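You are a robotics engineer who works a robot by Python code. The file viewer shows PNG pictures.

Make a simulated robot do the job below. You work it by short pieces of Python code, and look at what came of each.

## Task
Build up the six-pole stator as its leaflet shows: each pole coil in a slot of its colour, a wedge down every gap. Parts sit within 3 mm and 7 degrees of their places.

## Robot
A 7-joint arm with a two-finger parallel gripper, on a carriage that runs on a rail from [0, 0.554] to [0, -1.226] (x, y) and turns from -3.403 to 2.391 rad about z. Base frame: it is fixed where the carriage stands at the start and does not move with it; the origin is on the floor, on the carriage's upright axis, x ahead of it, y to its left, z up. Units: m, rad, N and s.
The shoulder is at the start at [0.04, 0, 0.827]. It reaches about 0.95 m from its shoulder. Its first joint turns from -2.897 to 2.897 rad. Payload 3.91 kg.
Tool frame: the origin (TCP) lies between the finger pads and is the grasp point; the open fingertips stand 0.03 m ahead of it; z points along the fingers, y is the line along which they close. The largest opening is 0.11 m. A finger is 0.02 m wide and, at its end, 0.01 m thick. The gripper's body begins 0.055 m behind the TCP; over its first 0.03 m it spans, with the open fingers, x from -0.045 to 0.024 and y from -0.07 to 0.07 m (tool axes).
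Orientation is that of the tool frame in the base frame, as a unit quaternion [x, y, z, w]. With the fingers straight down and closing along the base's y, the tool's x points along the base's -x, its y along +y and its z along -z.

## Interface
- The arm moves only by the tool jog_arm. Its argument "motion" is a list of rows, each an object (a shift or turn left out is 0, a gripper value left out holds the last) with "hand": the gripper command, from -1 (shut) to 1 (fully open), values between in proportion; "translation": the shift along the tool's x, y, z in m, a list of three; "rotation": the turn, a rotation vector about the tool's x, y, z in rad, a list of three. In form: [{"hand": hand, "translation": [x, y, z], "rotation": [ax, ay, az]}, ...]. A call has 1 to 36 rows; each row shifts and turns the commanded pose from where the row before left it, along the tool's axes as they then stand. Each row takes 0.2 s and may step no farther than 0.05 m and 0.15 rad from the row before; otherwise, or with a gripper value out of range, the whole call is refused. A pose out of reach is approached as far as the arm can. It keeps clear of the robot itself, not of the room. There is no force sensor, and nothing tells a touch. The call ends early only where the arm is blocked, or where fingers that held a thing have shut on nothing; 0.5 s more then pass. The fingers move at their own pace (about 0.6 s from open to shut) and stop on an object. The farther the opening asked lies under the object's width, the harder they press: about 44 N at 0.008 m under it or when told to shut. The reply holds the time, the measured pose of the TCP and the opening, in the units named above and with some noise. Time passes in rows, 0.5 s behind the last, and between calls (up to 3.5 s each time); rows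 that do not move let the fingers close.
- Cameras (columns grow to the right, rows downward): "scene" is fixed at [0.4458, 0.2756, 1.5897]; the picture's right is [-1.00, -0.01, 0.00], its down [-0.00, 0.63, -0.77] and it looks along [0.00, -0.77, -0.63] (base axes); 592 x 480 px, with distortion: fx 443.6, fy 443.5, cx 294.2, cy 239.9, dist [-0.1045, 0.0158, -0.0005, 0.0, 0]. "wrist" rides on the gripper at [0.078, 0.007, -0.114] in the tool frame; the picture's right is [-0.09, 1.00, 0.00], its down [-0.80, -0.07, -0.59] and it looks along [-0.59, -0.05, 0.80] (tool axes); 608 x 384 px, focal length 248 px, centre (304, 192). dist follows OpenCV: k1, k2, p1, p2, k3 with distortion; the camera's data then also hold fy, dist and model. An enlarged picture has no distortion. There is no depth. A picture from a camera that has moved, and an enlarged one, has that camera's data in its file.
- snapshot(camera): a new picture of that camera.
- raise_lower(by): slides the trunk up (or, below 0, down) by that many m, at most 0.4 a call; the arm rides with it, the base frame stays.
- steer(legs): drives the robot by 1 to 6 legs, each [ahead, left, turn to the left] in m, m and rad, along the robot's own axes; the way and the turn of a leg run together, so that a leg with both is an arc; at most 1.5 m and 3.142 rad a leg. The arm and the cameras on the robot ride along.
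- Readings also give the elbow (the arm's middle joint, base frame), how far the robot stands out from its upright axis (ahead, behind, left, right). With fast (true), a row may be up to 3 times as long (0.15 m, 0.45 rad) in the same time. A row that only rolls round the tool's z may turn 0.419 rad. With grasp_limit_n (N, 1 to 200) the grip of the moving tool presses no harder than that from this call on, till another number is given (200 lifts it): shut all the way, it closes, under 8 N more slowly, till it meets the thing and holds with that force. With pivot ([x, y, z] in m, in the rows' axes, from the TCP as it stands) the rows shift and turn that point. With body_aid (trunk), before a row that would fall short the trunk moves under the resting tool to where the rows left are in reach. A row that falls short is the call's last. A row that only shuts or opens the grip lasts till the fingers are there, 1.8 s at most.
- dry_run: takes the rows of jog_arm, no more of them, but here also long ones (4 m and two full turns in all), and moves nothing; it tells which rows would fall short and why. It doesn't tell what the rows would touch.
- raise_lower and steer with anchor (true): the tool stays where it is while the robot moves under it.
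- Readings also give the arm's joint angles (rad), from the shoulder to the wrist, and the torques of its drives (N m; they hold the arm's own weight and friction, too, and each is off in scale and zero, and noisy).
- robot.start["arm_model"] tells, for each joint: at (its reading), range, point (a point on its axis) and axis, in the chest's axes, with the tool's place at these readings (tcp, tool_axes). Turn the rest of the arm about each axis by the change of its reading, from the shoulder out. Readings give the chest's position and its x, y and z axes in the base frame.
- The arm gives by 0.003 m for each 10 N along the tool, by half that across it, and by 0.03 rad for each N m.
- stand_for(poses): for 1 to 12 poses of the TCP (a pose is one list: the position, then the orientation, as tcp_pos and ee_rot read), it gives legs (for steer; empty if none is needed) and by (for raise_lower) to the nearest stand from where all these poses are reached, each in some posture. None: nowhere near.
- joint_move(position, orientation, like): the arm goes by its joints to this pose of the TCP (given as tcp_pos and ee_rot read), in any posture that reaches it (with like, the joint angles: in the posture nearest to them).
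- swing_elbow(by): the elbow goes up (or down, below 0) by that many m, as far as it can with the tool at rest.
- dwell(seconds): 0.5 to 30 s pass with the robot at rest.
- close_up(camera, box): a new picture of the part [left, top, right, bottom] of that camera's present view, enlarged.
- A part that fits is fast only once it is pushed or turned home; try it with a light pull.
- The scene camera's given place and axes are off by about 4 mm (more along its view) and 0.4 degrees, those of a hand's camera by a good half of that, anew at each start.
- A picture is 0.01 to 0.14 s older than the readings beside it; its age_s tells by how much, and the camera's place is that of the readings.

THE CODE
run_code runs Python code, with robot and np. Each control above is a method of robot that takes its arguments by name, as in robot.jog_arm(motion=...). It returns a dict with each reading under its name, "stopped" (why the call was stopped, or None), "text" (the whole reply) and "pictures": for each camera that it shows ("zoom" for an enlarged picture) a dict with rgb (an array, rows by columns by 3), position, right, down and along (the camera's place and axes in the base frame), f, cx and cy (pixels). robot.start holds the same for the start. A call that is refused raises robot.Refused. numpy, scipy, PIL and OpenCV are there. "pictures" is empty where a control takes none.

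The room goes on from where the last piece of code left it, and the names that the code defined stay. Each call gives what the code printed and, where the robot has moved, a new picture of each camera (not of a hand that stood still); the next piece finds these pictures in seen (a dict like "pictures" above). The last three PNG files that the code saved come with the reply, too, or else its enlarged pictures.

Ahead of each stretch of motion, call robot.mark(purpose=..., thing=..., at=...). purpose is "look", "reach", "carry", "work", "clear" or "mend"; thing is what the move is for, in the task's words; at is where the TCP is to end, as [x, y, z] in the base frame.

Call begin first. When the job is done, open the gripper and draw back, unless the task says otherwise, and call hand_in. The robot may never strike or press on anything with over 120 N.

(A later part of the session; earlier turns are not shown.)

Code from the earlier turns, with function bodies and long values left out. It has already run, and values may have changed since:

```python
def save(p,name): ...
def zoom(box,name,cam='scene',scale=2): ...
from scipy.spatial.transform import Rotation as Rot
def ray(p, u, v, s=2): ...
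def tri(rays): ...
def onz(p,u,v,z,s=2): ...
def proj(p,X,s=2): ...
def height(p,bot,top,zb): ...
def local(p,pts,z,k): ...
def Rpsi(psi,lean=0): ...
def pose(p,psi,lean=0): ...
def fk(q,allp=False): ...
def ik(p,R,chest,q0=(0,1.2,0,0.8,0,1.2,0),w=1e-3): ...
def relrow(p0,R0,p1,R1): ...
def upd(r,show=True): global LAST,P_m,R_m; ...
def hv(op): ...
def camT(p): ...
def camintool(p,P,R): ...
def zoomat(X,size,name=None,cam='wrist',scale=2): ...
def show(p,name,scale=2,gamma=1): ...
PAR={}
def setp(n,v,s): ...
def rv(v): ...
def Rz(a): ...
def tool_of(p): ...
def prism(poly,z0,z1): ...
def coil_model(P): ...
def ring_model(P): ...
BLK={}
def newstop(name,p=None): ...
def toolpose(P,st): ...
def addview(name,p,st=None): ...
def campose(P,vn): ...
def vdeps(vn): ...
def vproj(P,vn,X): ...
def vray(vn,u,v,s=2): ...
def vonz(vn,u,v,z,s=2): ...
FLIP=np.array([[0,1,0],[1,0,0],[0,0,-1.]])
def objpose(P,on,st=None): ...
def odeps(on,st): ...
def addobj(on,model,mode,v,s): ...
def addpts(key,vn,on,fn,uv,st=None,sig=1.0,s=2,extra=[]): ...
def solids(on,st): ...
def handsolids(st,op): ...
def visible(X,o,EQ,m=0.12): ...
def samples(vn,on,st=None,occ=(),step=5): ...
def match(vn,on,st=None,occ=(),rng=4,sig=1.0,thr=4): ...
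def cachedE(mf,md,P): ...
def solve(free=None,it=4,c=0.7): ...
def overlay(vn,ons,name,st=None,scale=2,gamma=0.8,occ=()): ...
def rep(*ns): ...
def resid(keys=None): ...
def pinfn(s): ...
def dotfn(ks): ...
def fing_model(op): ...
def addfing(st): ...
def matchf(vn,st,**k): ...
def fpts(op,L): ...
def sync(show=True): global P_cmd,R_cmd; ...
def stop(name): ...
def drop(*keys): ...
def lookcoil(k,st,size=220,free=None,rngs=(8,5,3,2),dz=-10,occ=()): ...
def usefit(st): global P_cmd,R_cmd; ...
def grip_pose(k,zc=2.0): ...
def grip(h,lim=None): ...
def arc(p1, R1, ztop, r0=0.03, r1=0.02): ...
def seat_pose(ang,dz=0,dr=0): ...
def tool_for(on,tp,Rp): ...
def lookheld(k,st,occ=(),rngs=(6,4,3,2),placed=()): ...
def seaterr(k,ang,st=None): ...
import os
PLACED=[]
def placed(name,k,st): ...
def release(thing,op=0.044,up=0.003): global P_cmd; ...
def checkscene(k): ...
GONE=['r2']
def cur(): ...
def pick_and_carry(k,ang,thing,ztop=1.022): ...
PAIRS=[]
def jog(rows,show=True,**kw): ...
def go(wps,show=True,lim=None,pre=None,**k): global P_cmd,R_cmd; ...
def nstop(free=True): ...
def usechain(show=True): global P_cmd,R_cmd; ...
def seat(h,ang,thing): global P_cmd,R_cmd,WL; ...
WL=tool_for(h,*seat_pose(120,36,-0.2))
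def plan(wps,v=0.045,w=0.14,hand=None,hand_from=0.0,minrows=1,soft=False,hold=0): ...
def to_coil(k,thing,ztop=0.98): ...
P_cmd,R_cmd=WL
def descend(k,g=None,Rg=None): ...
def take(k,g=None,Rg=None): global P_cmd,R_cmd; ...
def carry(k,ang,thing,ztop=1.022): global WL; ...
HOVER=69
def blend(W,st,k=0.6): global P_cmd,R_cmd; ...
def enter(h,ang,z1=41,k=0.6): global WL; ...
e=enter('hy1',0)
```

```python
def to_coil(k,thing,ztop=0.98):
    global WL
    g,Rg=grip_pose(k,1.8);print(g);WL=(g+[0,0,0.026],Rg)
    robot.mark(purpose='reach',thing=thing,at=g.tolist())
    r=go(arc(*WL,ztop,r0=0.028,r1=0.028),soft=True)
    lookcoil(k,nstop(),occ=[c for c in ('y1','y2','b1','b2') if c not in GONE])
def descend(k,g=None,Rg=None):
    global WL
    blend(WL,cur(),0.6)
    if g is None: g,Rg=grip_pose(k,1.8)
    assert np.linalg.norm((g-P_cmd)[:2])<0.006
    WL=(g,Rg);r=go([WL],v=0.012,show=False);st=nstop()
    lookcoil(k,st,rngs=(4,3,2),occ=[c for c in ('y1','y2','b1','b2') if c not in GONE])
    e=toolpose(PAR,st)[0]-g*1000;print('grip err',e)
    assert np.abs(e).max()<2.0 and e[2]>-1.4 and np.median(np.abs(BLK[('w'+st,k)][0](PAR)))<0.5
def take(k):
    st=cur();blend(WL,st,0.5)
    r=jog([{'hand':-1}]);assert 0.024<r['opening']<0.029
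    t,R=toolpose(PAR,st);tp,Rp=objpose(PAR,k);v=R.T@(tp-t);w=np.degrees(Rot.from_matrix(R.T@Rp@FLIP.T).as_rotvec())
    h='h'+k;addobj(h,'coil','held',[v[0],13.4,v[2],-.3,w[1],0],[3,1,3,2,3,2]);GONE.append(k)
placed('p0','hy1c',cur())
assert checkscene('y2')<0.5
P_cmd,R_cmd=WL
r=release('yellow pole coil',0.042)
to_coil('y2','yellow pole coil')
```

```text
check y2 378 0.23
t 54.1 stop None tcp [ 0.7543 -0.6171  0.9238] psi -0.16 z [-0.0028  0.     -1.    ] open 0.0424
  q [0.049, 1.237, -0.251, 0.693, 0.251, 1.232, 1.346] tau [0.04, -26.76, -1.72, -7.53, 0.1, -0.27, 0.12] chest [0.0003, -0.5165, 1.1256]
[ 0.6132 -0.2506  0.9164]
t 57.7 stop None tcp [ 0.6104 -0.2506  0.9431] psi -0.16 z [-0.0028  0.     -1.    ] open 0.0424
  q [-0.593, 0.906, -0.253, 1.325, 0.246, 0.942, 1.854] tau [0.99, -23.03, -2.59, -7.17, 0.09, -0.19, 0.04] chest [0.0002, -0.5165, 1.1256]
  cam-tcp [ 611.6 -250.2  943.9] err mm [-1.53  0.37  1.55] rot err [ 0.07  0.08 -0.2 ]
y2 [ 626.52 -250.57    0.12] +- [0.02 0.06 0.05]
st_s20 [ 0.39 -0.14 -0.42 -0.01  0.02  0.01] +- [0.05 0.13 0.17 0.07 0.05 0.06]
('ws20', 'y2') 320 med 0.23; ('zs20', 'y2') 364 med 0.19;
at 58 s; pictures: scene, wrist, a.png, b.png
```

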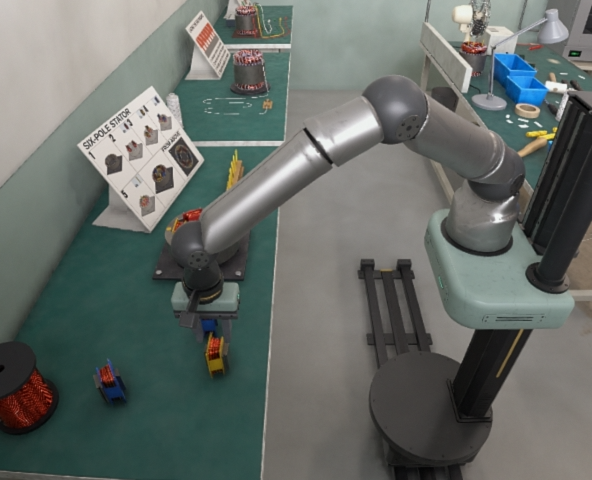

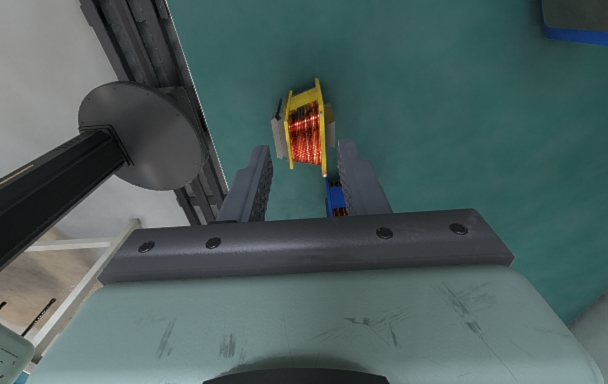

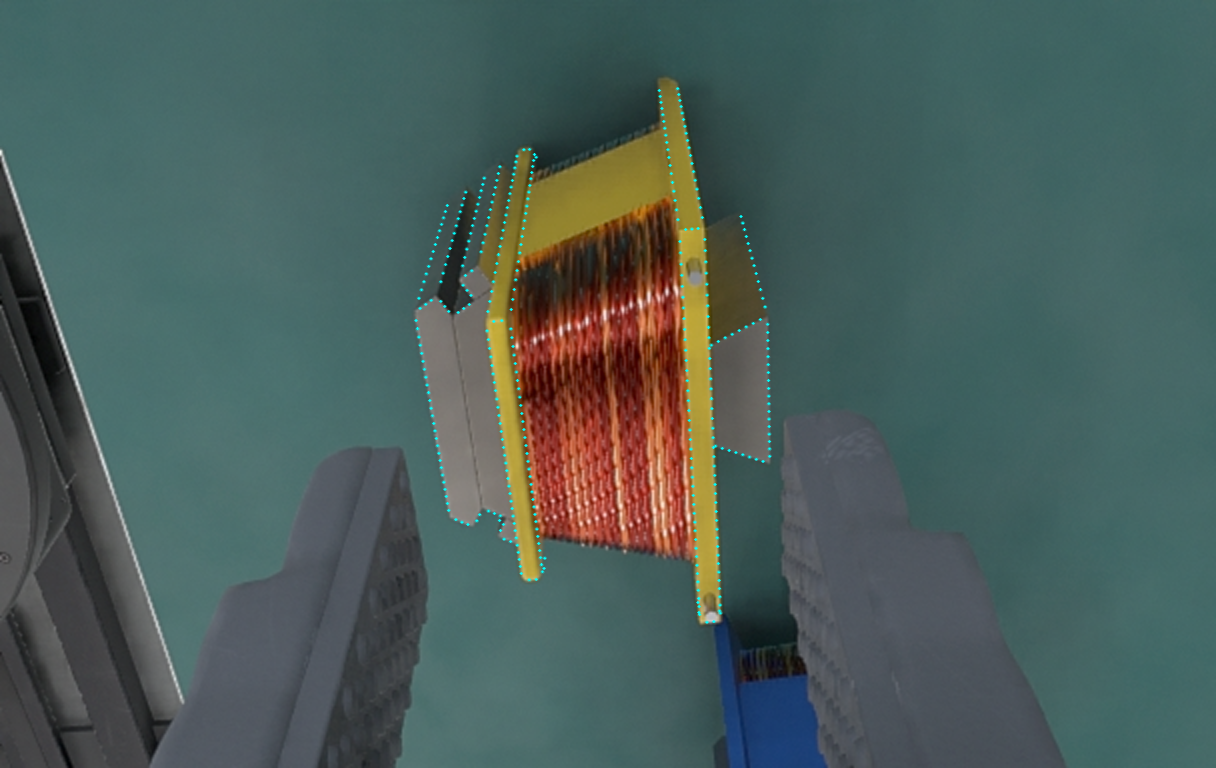

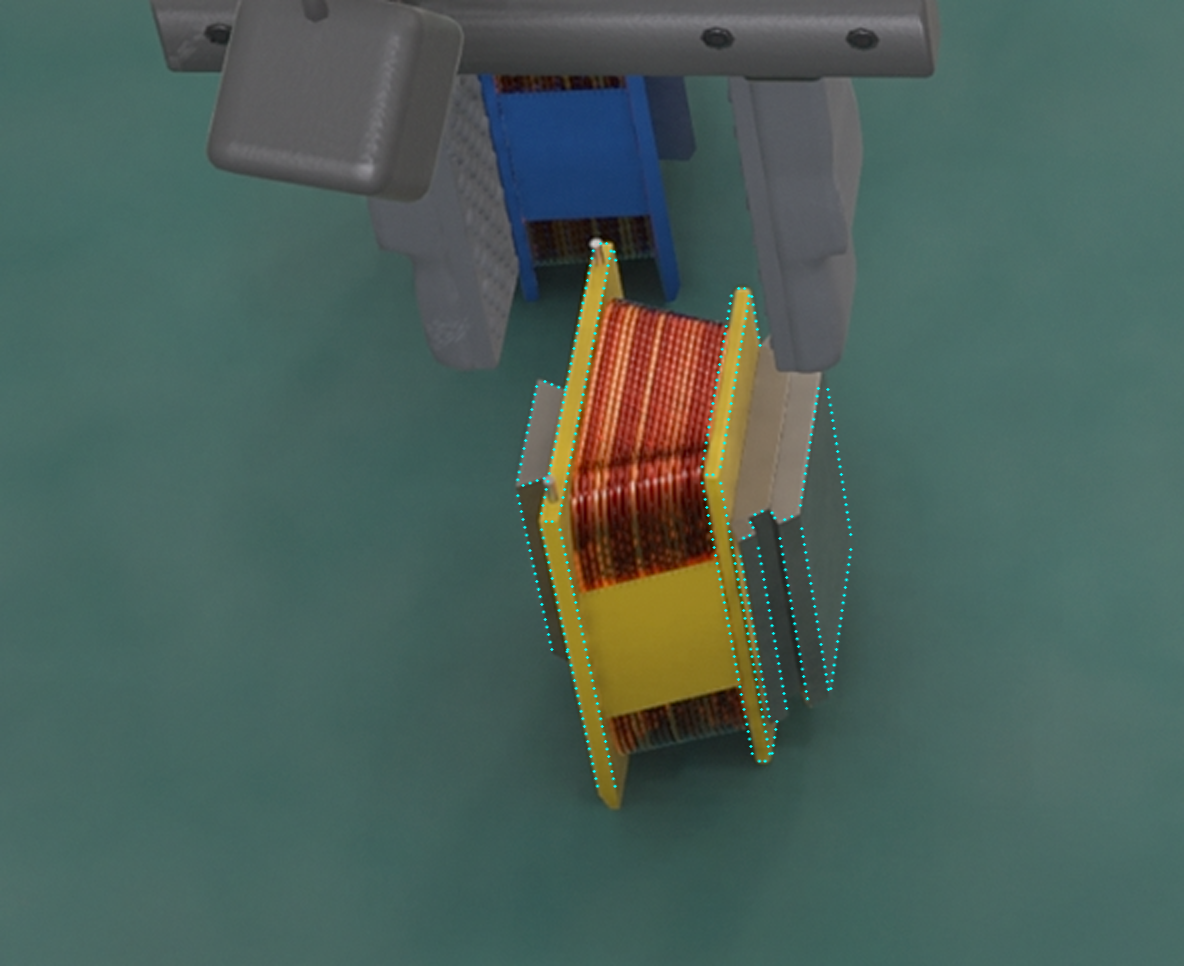

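```python
def carry(k,ang,thing,ztop=1.022):
    global WL
    h='h'+k;WL=tool_for(h,*seat_pose(ang,HOVER))
    robot.mark(purpose='carry',thing=thing,at=tool_for(h,*seat_pose(ang))[0].tolist())
    r=go([WL],v=0.004,pre=[(arc(WL[0]+[0,0,0.006],WL[1],ztop),dict(v=0.04,w=0.147,soft=True))])
    st=nstop();lookheld(h,st,placed=PLACED);seaterr(h,ang,st);print('landing',toolpose(PAR,st)[0]-WL[0]*1000);os.remove('c.png')
HOVER=70
descend('y2');take('y2');carry('y2',180,'yellow pole coil')
```

```text
cam-tcp [ 612.8 -249.7  915.4] err mm [-0.34  0.91 -0.93] rot err [ 0.02 -0.28  0.14]
y2 [ 626.51 -250.58    0.1 ] +- [0.01 0.03 0.03]
st_s21 [ 0.37  0.    0.16 -0.02  0.02  0.08] +- [0.03 0.09 0.15 0.07 0.04 0.06]
('ws21', 'y2') 331 med 0.26; ('zs21', 'y2') 325 med 0.21; 
grip err [ 0.0262  0.914  -0.7648]
t 59.5 stop None tcp [ 0.611  -0.2501  0.9149] psi 0.32 z [ 0.0028  0.     -1.    ] open 0.0261
  q [-0.59, 0.948, -0.246, 1.326, 0.253, 0.894, 1.843] tau [0.32, -23.87, -2.48, -6.62, 0.0, -0.42, 0.05] chest [0.0001, -0.5165, 1.1256]
t 66.4 stop None tcp [ 0.6431 -0.6174  0.9944] psi 179.92 z [ 0.0042 -0.0014 -1.    ] open 0.0263
  q [0.414, 0.812, 0.414, 1.396, -0.354, 1.002, -1.503] tau [0.9, -25.8, 3.11, -9.21, 0.09, -0.13, 0.05] chest [0.0006, -0.5166, 1.1255]
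  cam-tcp [ 646.1 -618.   993.4] err mm [ 0.84 -0.88 -2.37] rot err [-0.12  0.03 -0.14]
hy2 [-0.62 13.35 31.79  0.25 -0.04  0.19] +- [0.05 0.02 0.12 0.04 0.11 0.05]
st_s22 [-0.41  0.51  0.99  0.05  0.02  0.04] +- [0.06 0.11 0.08 0.05 0.03 0.03]
('ws22', 'hy2') 289 med 0.25; ('ws22', 'ring') 181 med 0.21; ('zs22', 'hy2') 276 med 0.23; ('zs22', 'ring') 332 med 0.17; ('Ws22', 'hy2') 155 med 0.24; ('Ws22', 'ring') 326 med 0.12; 
top (r,t,z) [-0.46  0.74 67.93] dovetail foot [-0.89  0.76 17.94] rot [ 0.03  0.5  -0.28]
landing [ 0.4271 -0.3712 -1.3788]
at 66 s; pictures: scene, wrist, a.png, b.png
```

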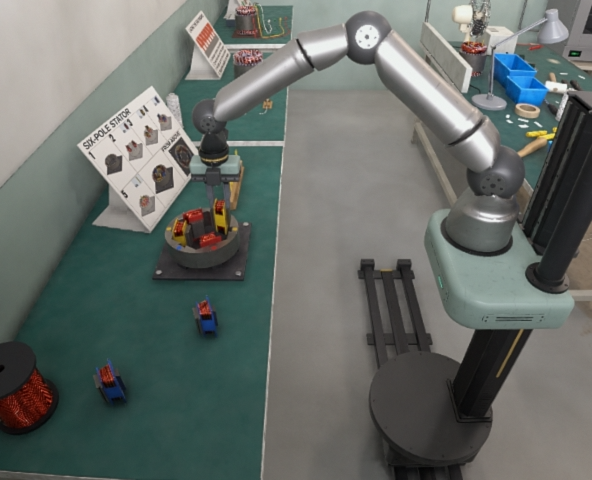

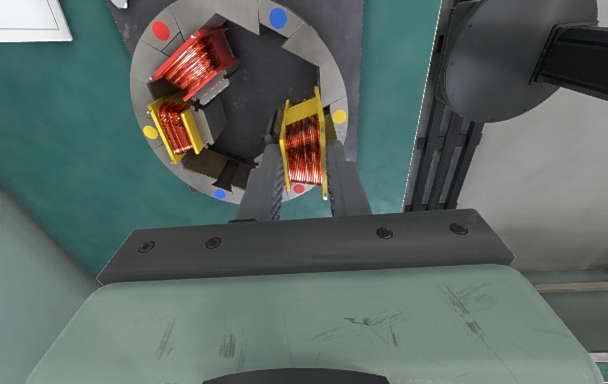

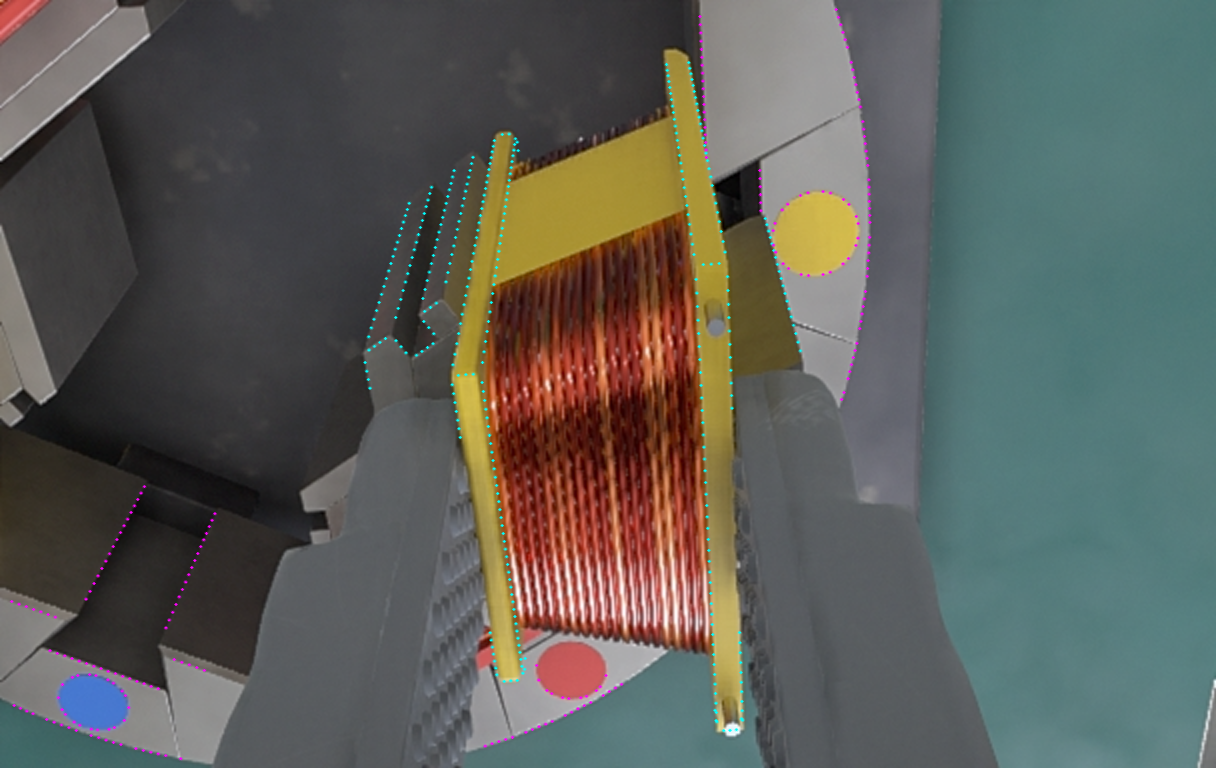

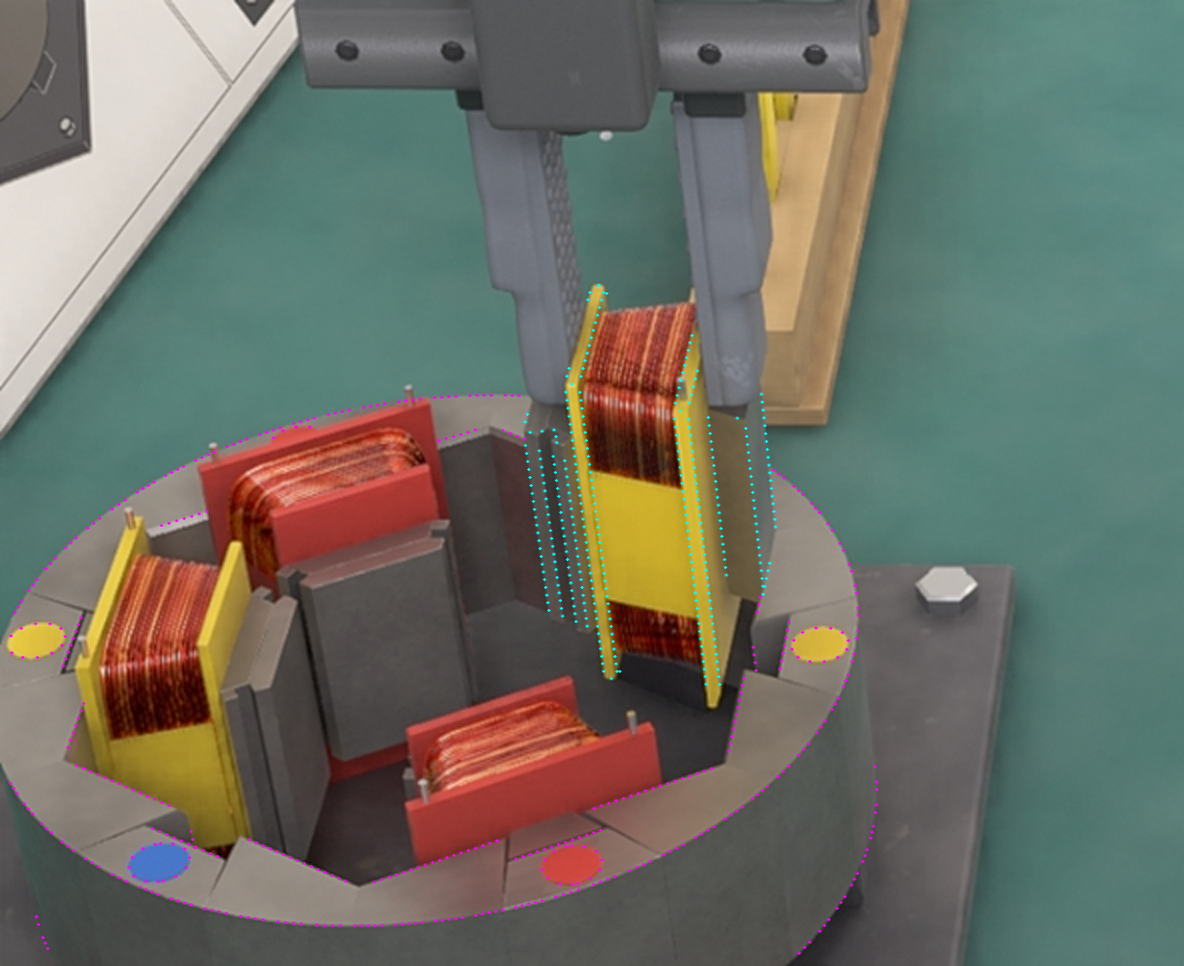

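```python
e=enter('hy2',180);assert abs(e)<2
seat('hy2',180,'yellow pole coil');os.remove('b.png')
```

```text
t 68.3 stop None tcp [ 0.6433 -0.616   0.9676] psi -179.76 z [-0.0014  0.0014 -1.    ] open 0.0263
  q [0.408, 0.85, 0.403, 1.405, -0.367, 0.963, -1.503] tau [2.17, -26.99, 2.21, -8.39, -0.46, 0.18, 0.04] chest [0.0008, -0.5164, 1.1254]
  cam-tcp [ 644.3 -617.2  968.2] err mm [-1.29 -0.44  0.9 ] rot err [ 0.13 -0.16  0.09]
hy2b [-0.59 13.35 31.75  0.2   0.03  0.17] +- [0.06 0.02 0.13 0.04 0.12 0.05]
st_s23 [ 0.73 -0.02 -0.6  -0.04  0.06  0.03] +- [0.05 0.09 0.08 0.05 0.03 0.03]
('ws23', 'hy2b') 283 med 0.25; ('ws23', 'ring') 135 med 0.21; ('zs23', 'hy2b') 232 med 0.24; ('zs23', 'ring') 337 med 0.18; ('Ws23', 'hy2b') 153 med 0.25; ('Ws23', 'ring') 353 med 0.15; 
top (r,t,z) [ 0.41  0.46 41.32] dovetail foot [ 0.36  0.45 -8.68] rot [-0.01  0.06  0.14]
t 69.6 stop None tcp [ 0.6431 -0.6171  0.9269] psi -179.60 z [-0.0057 -0.     -1.    ] open 0.0263
  q [0.394, 0.915, 0.382, 1.407, -0.387, 0.899, -1.491] tau [1.09, -23.68, 1.43, -7.15, -0.4, -0.62, 0.18] chest [0.0002, -0.5163, 1.1256]
  cam-tcp [ 644.5 -617.2  926.7] err mm [-1.09 -0.48  3.91] rot err [ 0.   -0.    0.21]
hy2c [-0.61 13.36 31.86  0.2   0.08  0.18] +- [0.06 0.02 0.13 0.05 0.12 0.06]
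st_s24 [ 0.85  0.15 -0.33  0.    0.06 -0.04] +- [0.04 0.05 0.09 0.05 0.04 0.02]
('ws24', 'hy2c') 270 med 0.28; ('ws24', 'ring') 121 med 0.24; ('zs24', 'hy2c') 64 med 0.48; ('zs24', 'ring') 351 med 0.28; ('Ws24', 'hy2c') 147 med 0.29; ('Ws24', 'ring') 323 med 0.15; 
top (r,t,z) [0.29 0.38 0.03] dovetail foot [  0.38   0.48 -49.97] rot [ 0.12 -0.11  0.17]
at 70 s; pictures: scene, wrist, a.png
```

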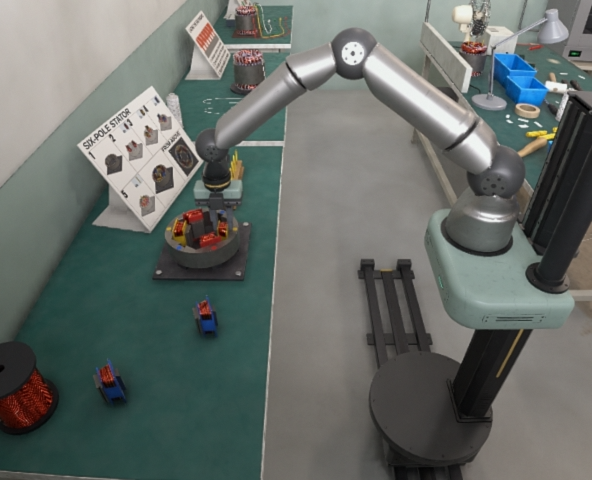

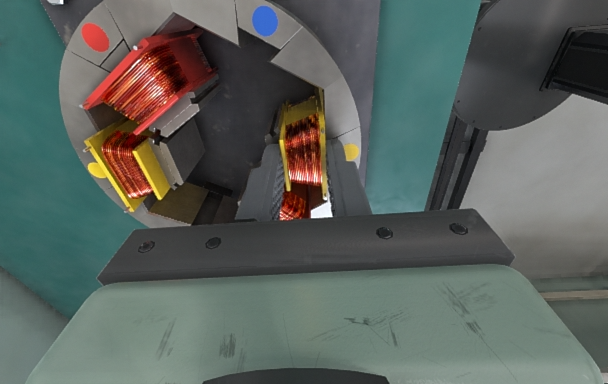

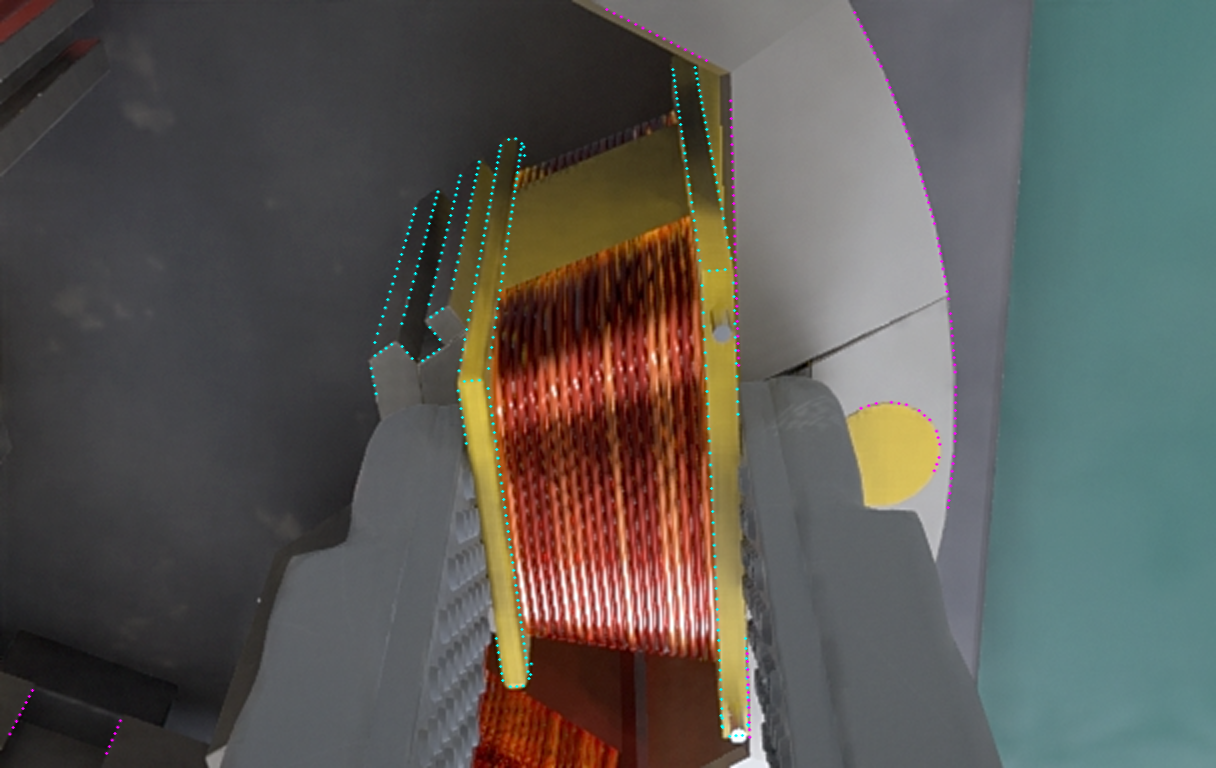

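```python
placed('p180','hy2c',cur())
assert checkscene('b1')<0.5
P_cmd,R_cmd=WL
r=release('yellow pole coil',0.042)
to_coil('b1','blue pole coil');os.remove('b.png')
```

```text
check b1 367 0.27
t 71.2 stop None tcp [ 0.6427 -0.6167  0.9266] psi -179.60 z [-0.0057 -0.     -1.    ] open 0.0424
  q [0.394, 0.913, 0.38, 1.41, -0.387, 0.897, -1.489] tau [1.14, -23.46, 2.54, -6.75, 0.09, -0.09, 0.05] chest [0.0003, -0.5165, 1.1255]
[ 0.6507 -0.3481  0.9164]
t 74.3 stop None tcp [ 0.6465 -0.3481  0.9419] psi -158.65 z [ 0.0011  0.0017 -1.    ] open 0.0424
  q [-0.005, 0.946, 0.463, 1.323, -0.45, 0.974, -1.398] tau [0.25, -22.89, 2.94, -6.36, -0.03, -0.29, 0.11] chest [0.0002, -0.5165, 1.1255]
  cam-tcp [ 648.4 -348.6  942.1] err mm [-2.3  -0.42 -0.24] rot err [ 0.04 -0.08  0.35]
b1 [ 638.22 -352.93  201.13] +- [0.03 0.08 0.05]
st_s25 [ 1.12 -0.09 -0.27  0.01 -0.03 -0.03] +- [0.07 0.13 0.17 0.07 0.05 0.06]
('ws25', 'b1') 322 med 0.23; ('zs25', 'b1') 362 med 0.23;
at 74 s; pictures: scene, wrist, a.png
```

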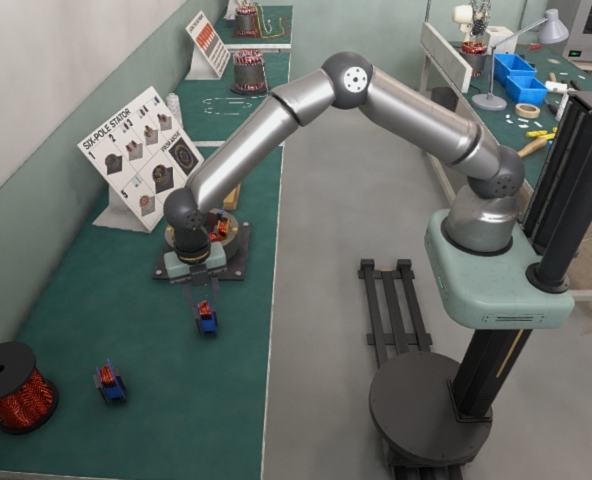

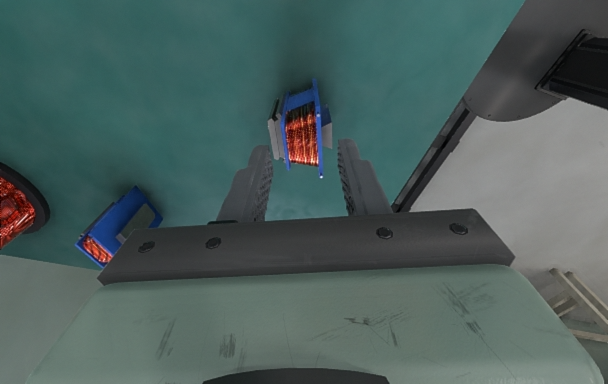

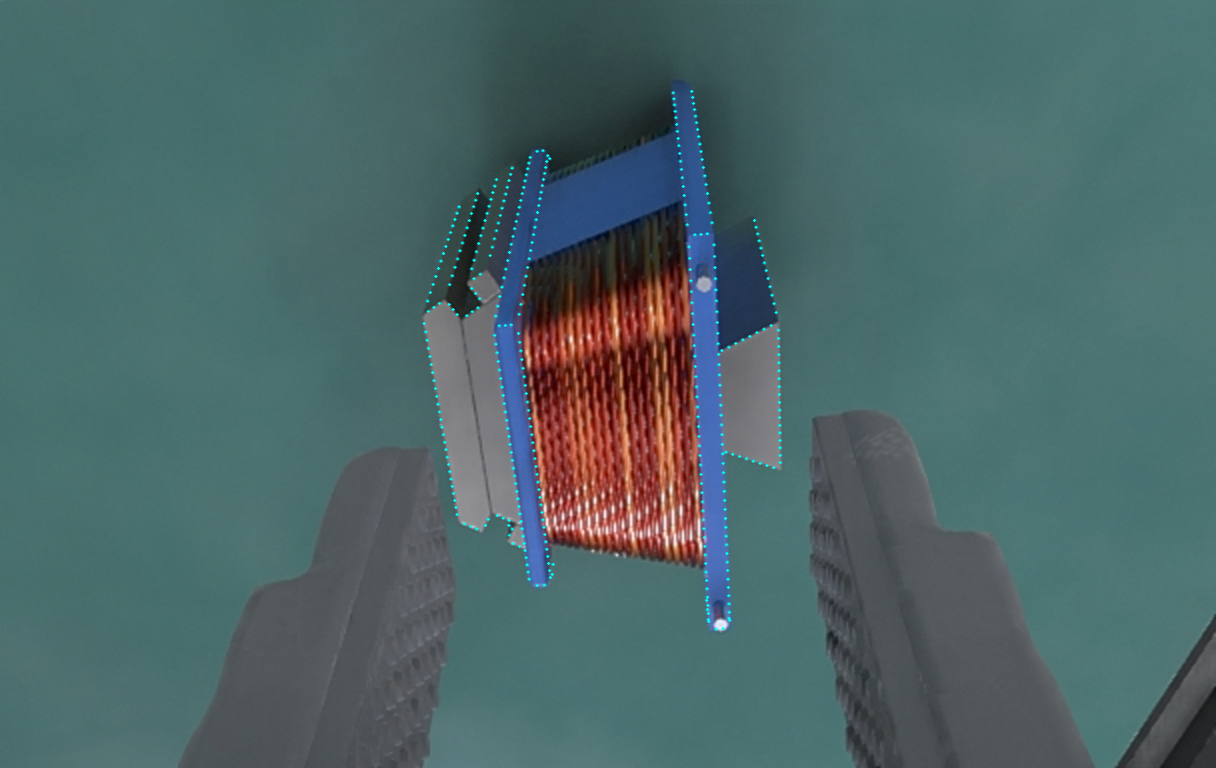

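```python
descend('b1');take('b1');carry('b1',60,'blue pole coil',1.025)
```

```text
cam-tcp [ 651.7 -348.3  916.6] err mm [ 1.   -0.18  0.25] rot err [ 0.02 -0.02  0.28]
b1 [ 638.22 -352.94  201.14] +- [0.02 0.04 0.03]
st_s26 [-0.92  0.26  1.01  0.02 -0.04 -0.03] +- [0.04 0.09 0.15 0.07 0.04 0.06]
('ws26', 'b1') 323 med 0.24; ('zs26', 'b1') 336 med 0.25; 
grip err [0.0796 0.0779 1.2603]
t 76.2 stop None tcp [ 0.6494 -0.3488  0.916 ] psi -159.22 z [ 0. -0. -1.] open 0.0262
  q [-0.016, 0.986, 0.447, 1.316, -0.461, 0.941, -1.386] tau [0.56, -23.54, 3.19, -6.54, -0.03, -0.09, 0.06] chest [0.0003, -0.5165, 1.1255]
t 82.0 stop None tcp [ 0.728  -0.5683  0.9965] psi 59.98 z [ 0.  0. -1.] open 0.0262
  q [0.049, 1.002, -0.044, 0.939, 0.038, 1.201, 0.428] tau [0.67, -29.24, -0.72, -10.57, 0.05, -0.05, 0.07] chest [0.0007, -0.5165, 1.1255]
  cam-tcp [ 728.9 -568.9  997.7] err mm [-1.26 -1.73 -0.11] rot err [ 0.31 -0.11  0.03]
hb1 [ 0.21 13.38 33.04 -0.09  0.09 -0.24] +- [0.07 0.02 0.13 0.05 0.1  0.06]
st_s27 [ 0.81 -0.09  0.12 -0.01  0.04  0.03] +- [0.06 0.09 0.08 0.04 0.03 0.03]
('ws27', 'hb1') 294 med 0.36; ('ws27', 'ring') 131 med 0.19; ('zs27', 'hb1') 303 med 0.18; ('zs27', 'ring') 338 med 0.16; ('Ws27', 'hb1') 149 med 0.24; ('Ws27', 'ring') 313 med 0.19; 
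top (r,t,z) [-1.65 -0.25 70.09] dovetail foot [-1.58 -0.1  20.09] rot [ 0.17 -0.08  0.3 ]
landing [-0.4481 -1.8266  0.0152]
at 82 s; pictures: scene, wrist, a.png, b.png
```

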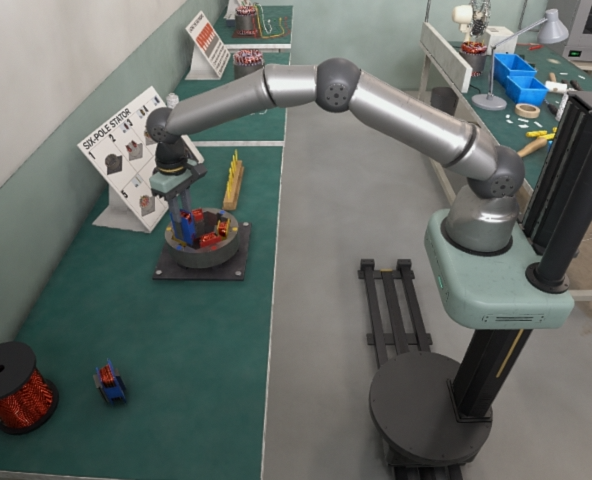

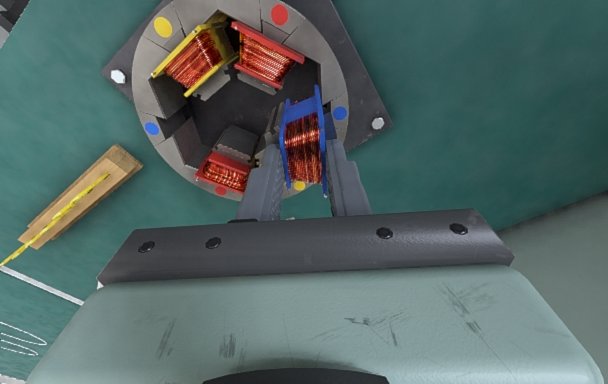

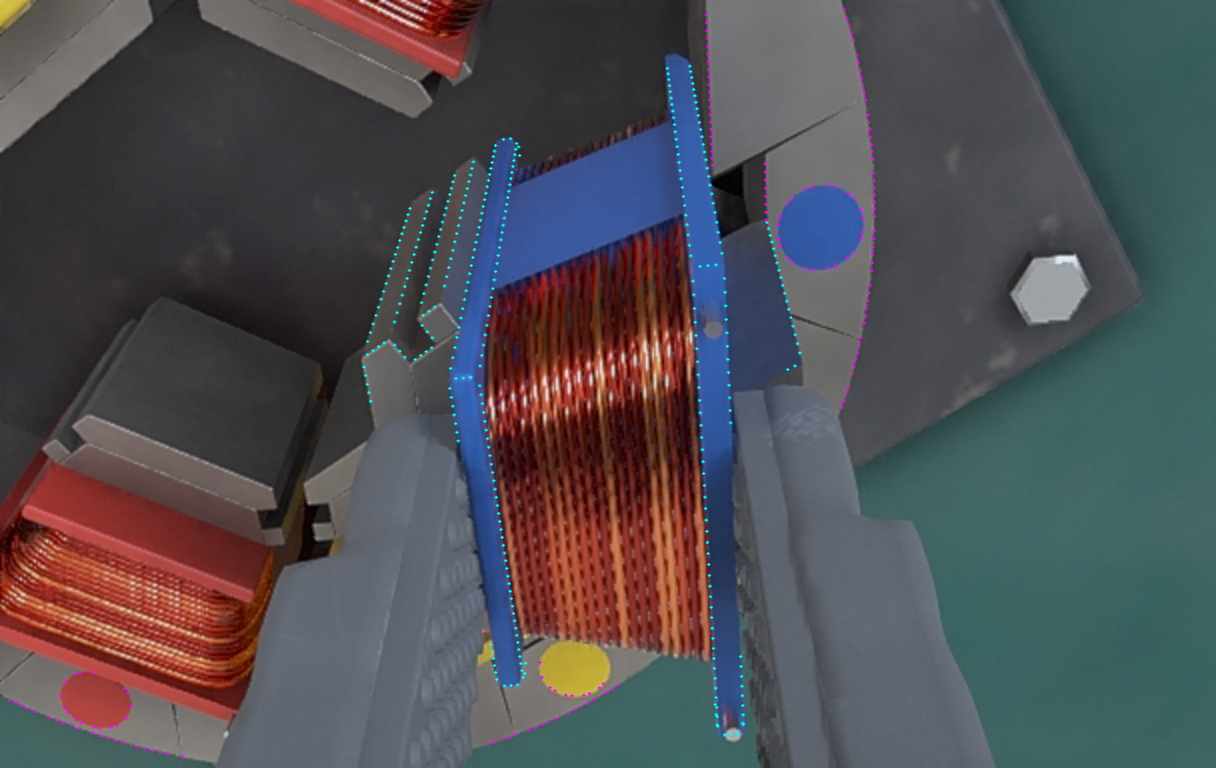

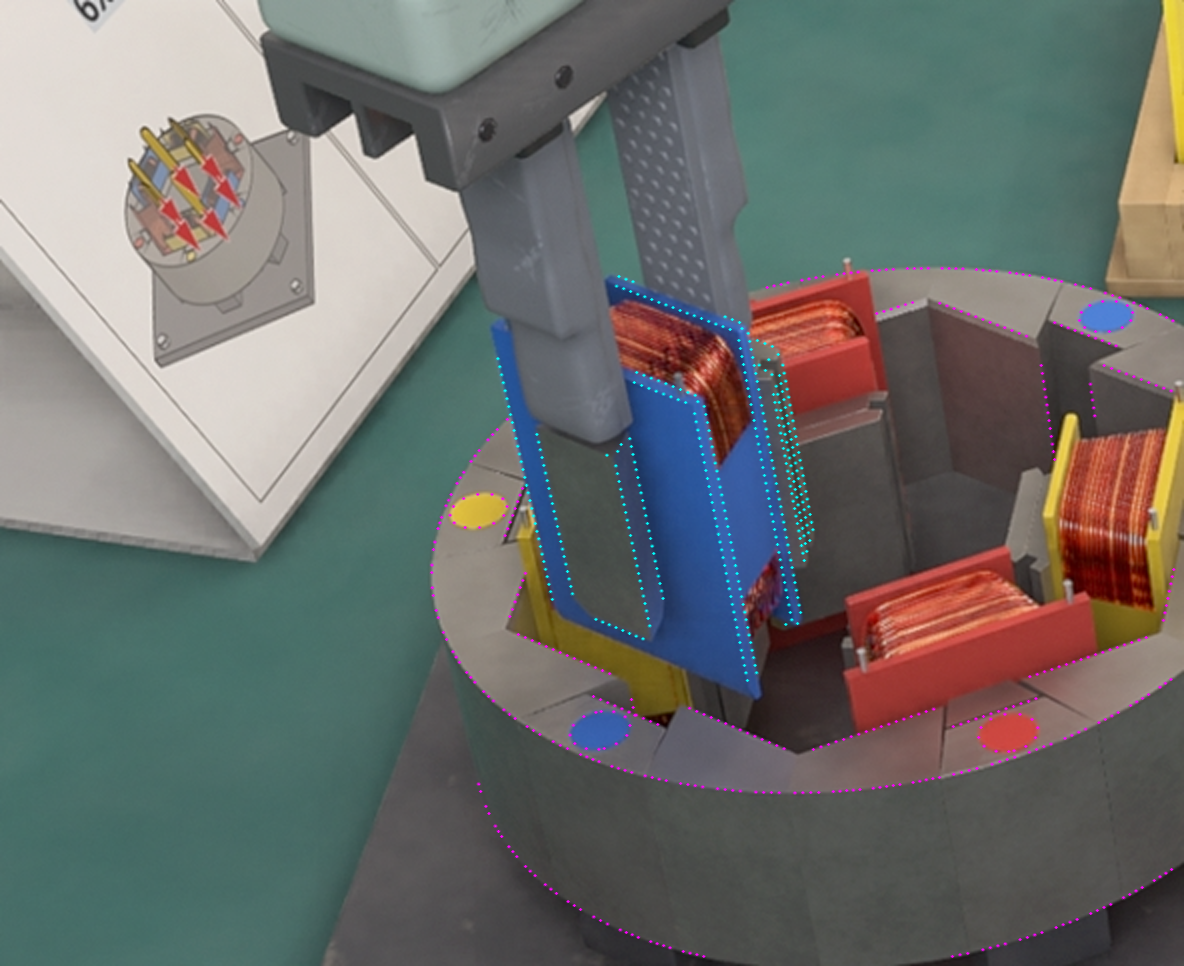

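```python
e=enter('hb1',60,k=0.7);assert abs(e)<2
seat('hb1',60,'blue pole coil');os.remove('b.png')
```

```text
t 83.4 stop None tcp [ 0.7274 -0.5675  0.9666] psi 59.51 z [ 0.0042 -0.0074 -1.    ] open 0.0262
  q [0.042, 1.031, -0.049, 0.969, 0.037, 1.138, 0.442] tau [0.39, -28.91, -1.37, -8.82, -0.13, 0.45, 0.06] chest [0.0007, -0.5165, 1.1255]
  cam-tcp [ 729.2 -567.8  966.3] err mm [-0.91 -0.36 -2.37] rot err [-0.38 -0.15 -0.33]
hb1b [ 0.27 13.39 32.91 -0.13  0.04 -0.3 ] +- [0.06 0.02 0.13 0.05 0.11 0.06]
st_s28 [0.41 0.31 1.25 0.05 0.02 0.05] +- [0.06 0.06 0.07 0.04 0.04 0.03]
('ws28', 'hb1b') 291 med 0.32; ('ws28', 'ring') 116 med 0.18; ('zs28', 'hb1b') 269 med 0.20; ('zs28', 'ring') 372 med 0.16; ('Ws28', 'hb1b') 149 med 0.25; ('Ws28', 'ring') 355 med 0.16; 
top (r,t,z) [-0.5   0.24 39.96] dovetail foot [ -0.66  -0.04 -10.04] rot [-0.33  0.18 -0.22]
t 84.5 stop None tcp [ 0.7276 -0.5666  0.9282] psi 59.51 z [ 0.0004 -0.0063 -1.    ] open 0.0262
  q [0.044, 1.089, -0.045, 0.97, 0.042, 1.08, 0.438] tau [0.01, -23.64, -0.79, -6.04, 0.01, 0.44, 0.09] chest [0.0002, -0.5166, 1.1256]
  cam-tcp [ 729.7 -568.8  927.8] err mm [-0.53 -1.43  3.58] rot err [-0.1  -0.05 -0.28]
hb1c [ 0.16 13.35 33.01 -0.06  0.14 -0.08] +- [0.06 0.02 0.13 0.05 0.12 0.07]
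st_s29 [ 0.13  0.99 -0.18  0.04 -0.    0.04] +- [0.05 0.03 0.08 0.04 0.05 0.03]
('ws29', 'hb1c') 270 med 0.43; ('ws29', 'ring') 107 med 0.18; ('zs29', 'hb1c') 122 med 0.30; ('zs29', 'ring') 354 med 0.17; ('Ws29', 'hb1c') 141 med 0.33; ('Ws29', 'ring') 372 med 0.19; 
top (r,t,z) [-0.63 -0.01 -0.07] dovetail foot [ -0.68  -0.04 -50.07] rot [-0.03  0.05 -0.39]
at 85 s; pictures: scene, wrist, a.png
```

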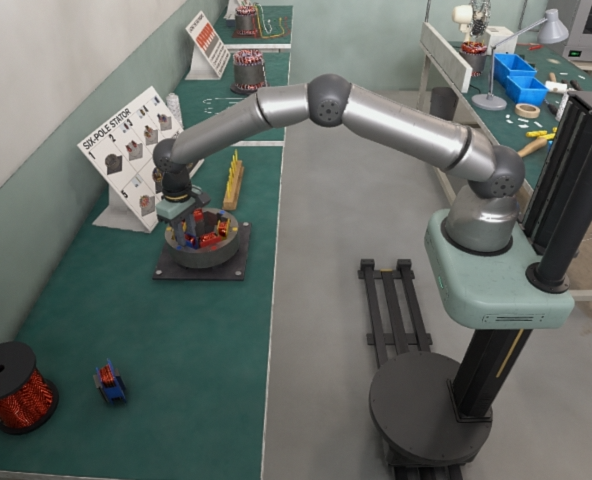

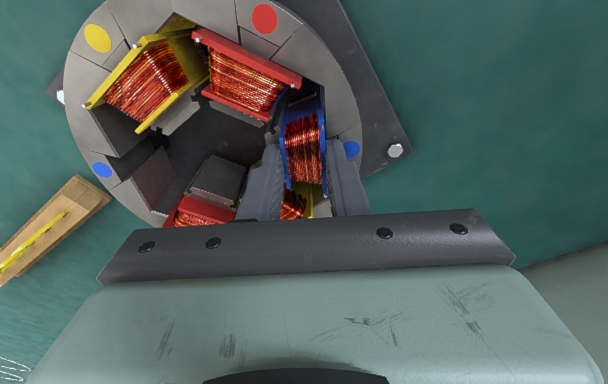

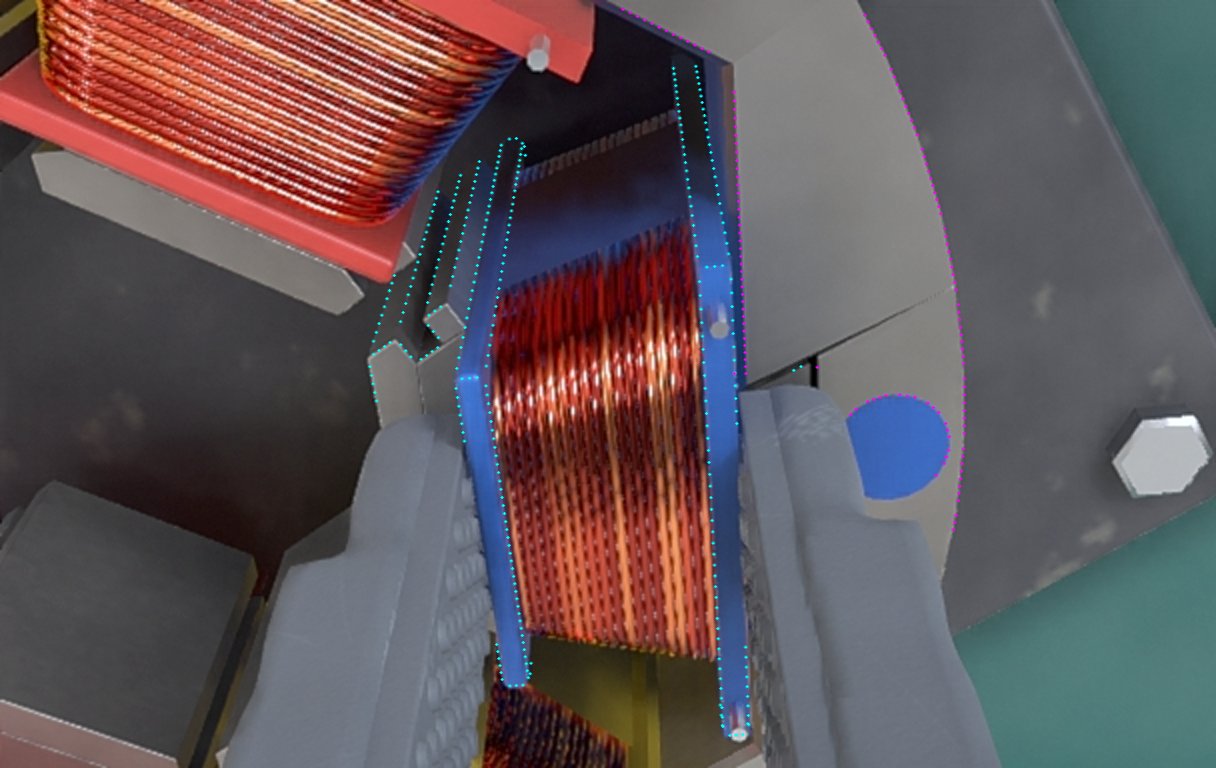

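```python
placed('p60','hb1c',cur())
checkscene('b2')
def b2pose(zc=5.2):
    t,R=objpose(PAR,'b2');Rg=Rpsi(PAR['b2'][2]-180,-20)
    return (t+R@[-PAR['cd'][5]/2,0,zc]-Rg.apply([0,0,30]))/1000,Rg
g,Rg=b2pose();print(g,Rg.as_matrix(),'wrist',g-Rg.apply([0,0,.205]))
DY=0.386
P_cmd,R_cmd=WL
a=g+[0,-DY,0.055]
print(robot.dry_run(motion=[relrow(P_cmd,R_cmd,P_cmd+[0,0,.04],R_cmd),relrow(P_cmd+[0,0,.04],R_cmd,a,Rg),relrow(a,Rg,g+[0,-DY,0],Rg),relrow(g,Rg,g+[0,0,.06],Rg)])['text'])
print(ik(g,Rg,np.array([0,-.13,1.125])))
addview('sp',zoom([0,325,140,440],'a.png'));overlay('sp',['b2'],'a.png',scale=1)
print(vonz('sp',250,300,820.6,1),vonz('sp',150,130,920,1))
```

```text
check b2 391 0.18
[ 0.8041 -0.1706  0.918 ] [[-0.4863  0.8557  0.177 ]
 [ 0.8041  0.5175 -0.2927]
 [-0.342   0.     -0.9397]] wrist [ 0.7678 -0.1106  1.1106]
every row is in reach
(array([-0.0771,  1.2955, -0.1717,  0.6151, -0.1595,  1.0697,  1.1363]), np.float64(6.57734491625491e-07))
[ 928.72   -163.4378  820.6   ] [ 955.8824 -195.225   920.    ]
at 85 s; pictures: scene, wrist, a.png
```

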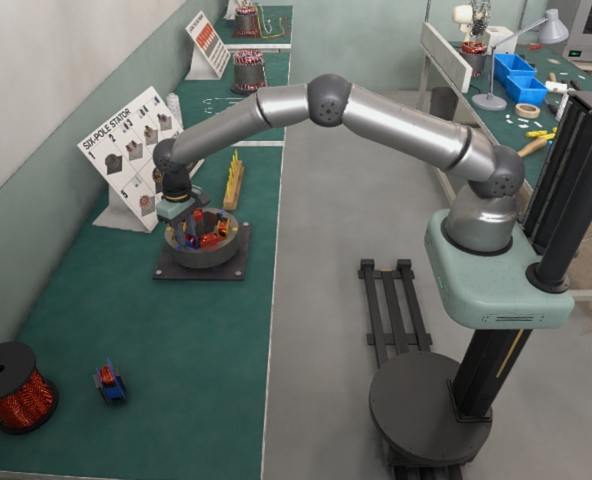

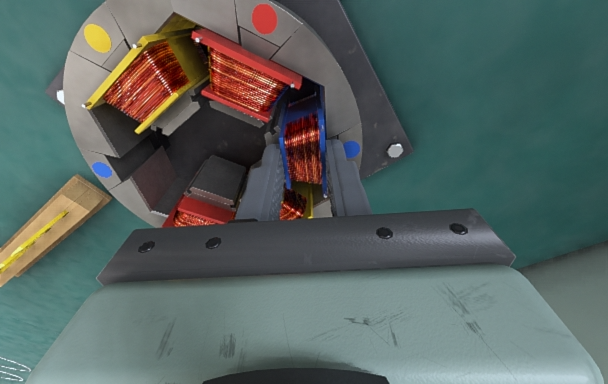

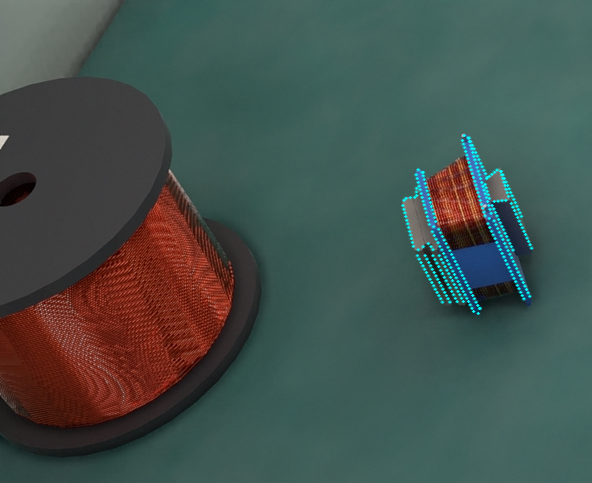

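```python
P_cmd,R_cmd=WL
r=release('blue pole coil',0.044)
robot.mark(purpose='reach',thing='blue pole coil',at=g.tolist())
a=g+[0,-DY,0.052]
r=go(arc(a,Rg,a[2],r0=0.014),soft=True)
r=upd(robot.steer(legs=[[0,DY,0]]))
PAIRS.clear();st=nstop();lookcoil('b2',st,rngs=(12,8,5,3,2));print(toolpose(PAR,st)[0]-g*1000)
```

```text
t 85.3 stop None tcp [ 0.7273 -0.5676  0.9258] psi 59.51 z [ 0.0004 -0.0063 -1.    ] open 0.0443
  q [0.044, 1.087, -0.045, 0.974, 0.042, 1.079, 0.438] tau [0.35, -26.21, -1.19, -7.38, -0.01, -0.28, 0.13] chest [0.0002, -0.5165, 1.1255]
t 87.7 stop None tcp [ 0.7992 -0.5571  0.9686] psi 31.25 z [ 0.1771 -0.2919 -0.9399] open 0.0443
  q [-0.129, 1.215, -0.304, 0.654, -0.021, 1.114, 1.072] tau [0.37, -27.8, -2.88, -7.73, -0.27, -0.52, 0.03] chest [0.0002, -0.5164, 1.1255]
t 90.0 stop None tcp [ 0.8014 -0.155   0.9701] psi 31.91 z [ 0.1805 -0.2916 -0.9394] open 0.0443
  q [-0.129, 1.216, -0.304, 0.651, -0.021, 1.115, 1.07] tau [1.98, -26.9, -2.57, -8.18, -0.25, -0.36, 0.11] chest [0.0001, -0.1207, 1.1244]
  cam-tcp [ 803.3 -154.   970.5] err mm [ -0.71 402.63   0.58] rot err [-0.01 -0.06  0.72]
b2 [ 797.92 -186.29  211.16] +- [0.03 0.04 0.04]
st_s30 [ 0.39  0.61 -0.38  0.    0.04  0.02] +- [0.1  0.17 0.17 0.07 0.05 0.06]
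('ws30', 'b2') 417 med 0.24; ('zs30', 'b2') 362 med 0.19; 
[-0.3226 17.2343 52.1995]
at 90 s; pictures: scene, wrist, a.png, b.png
```

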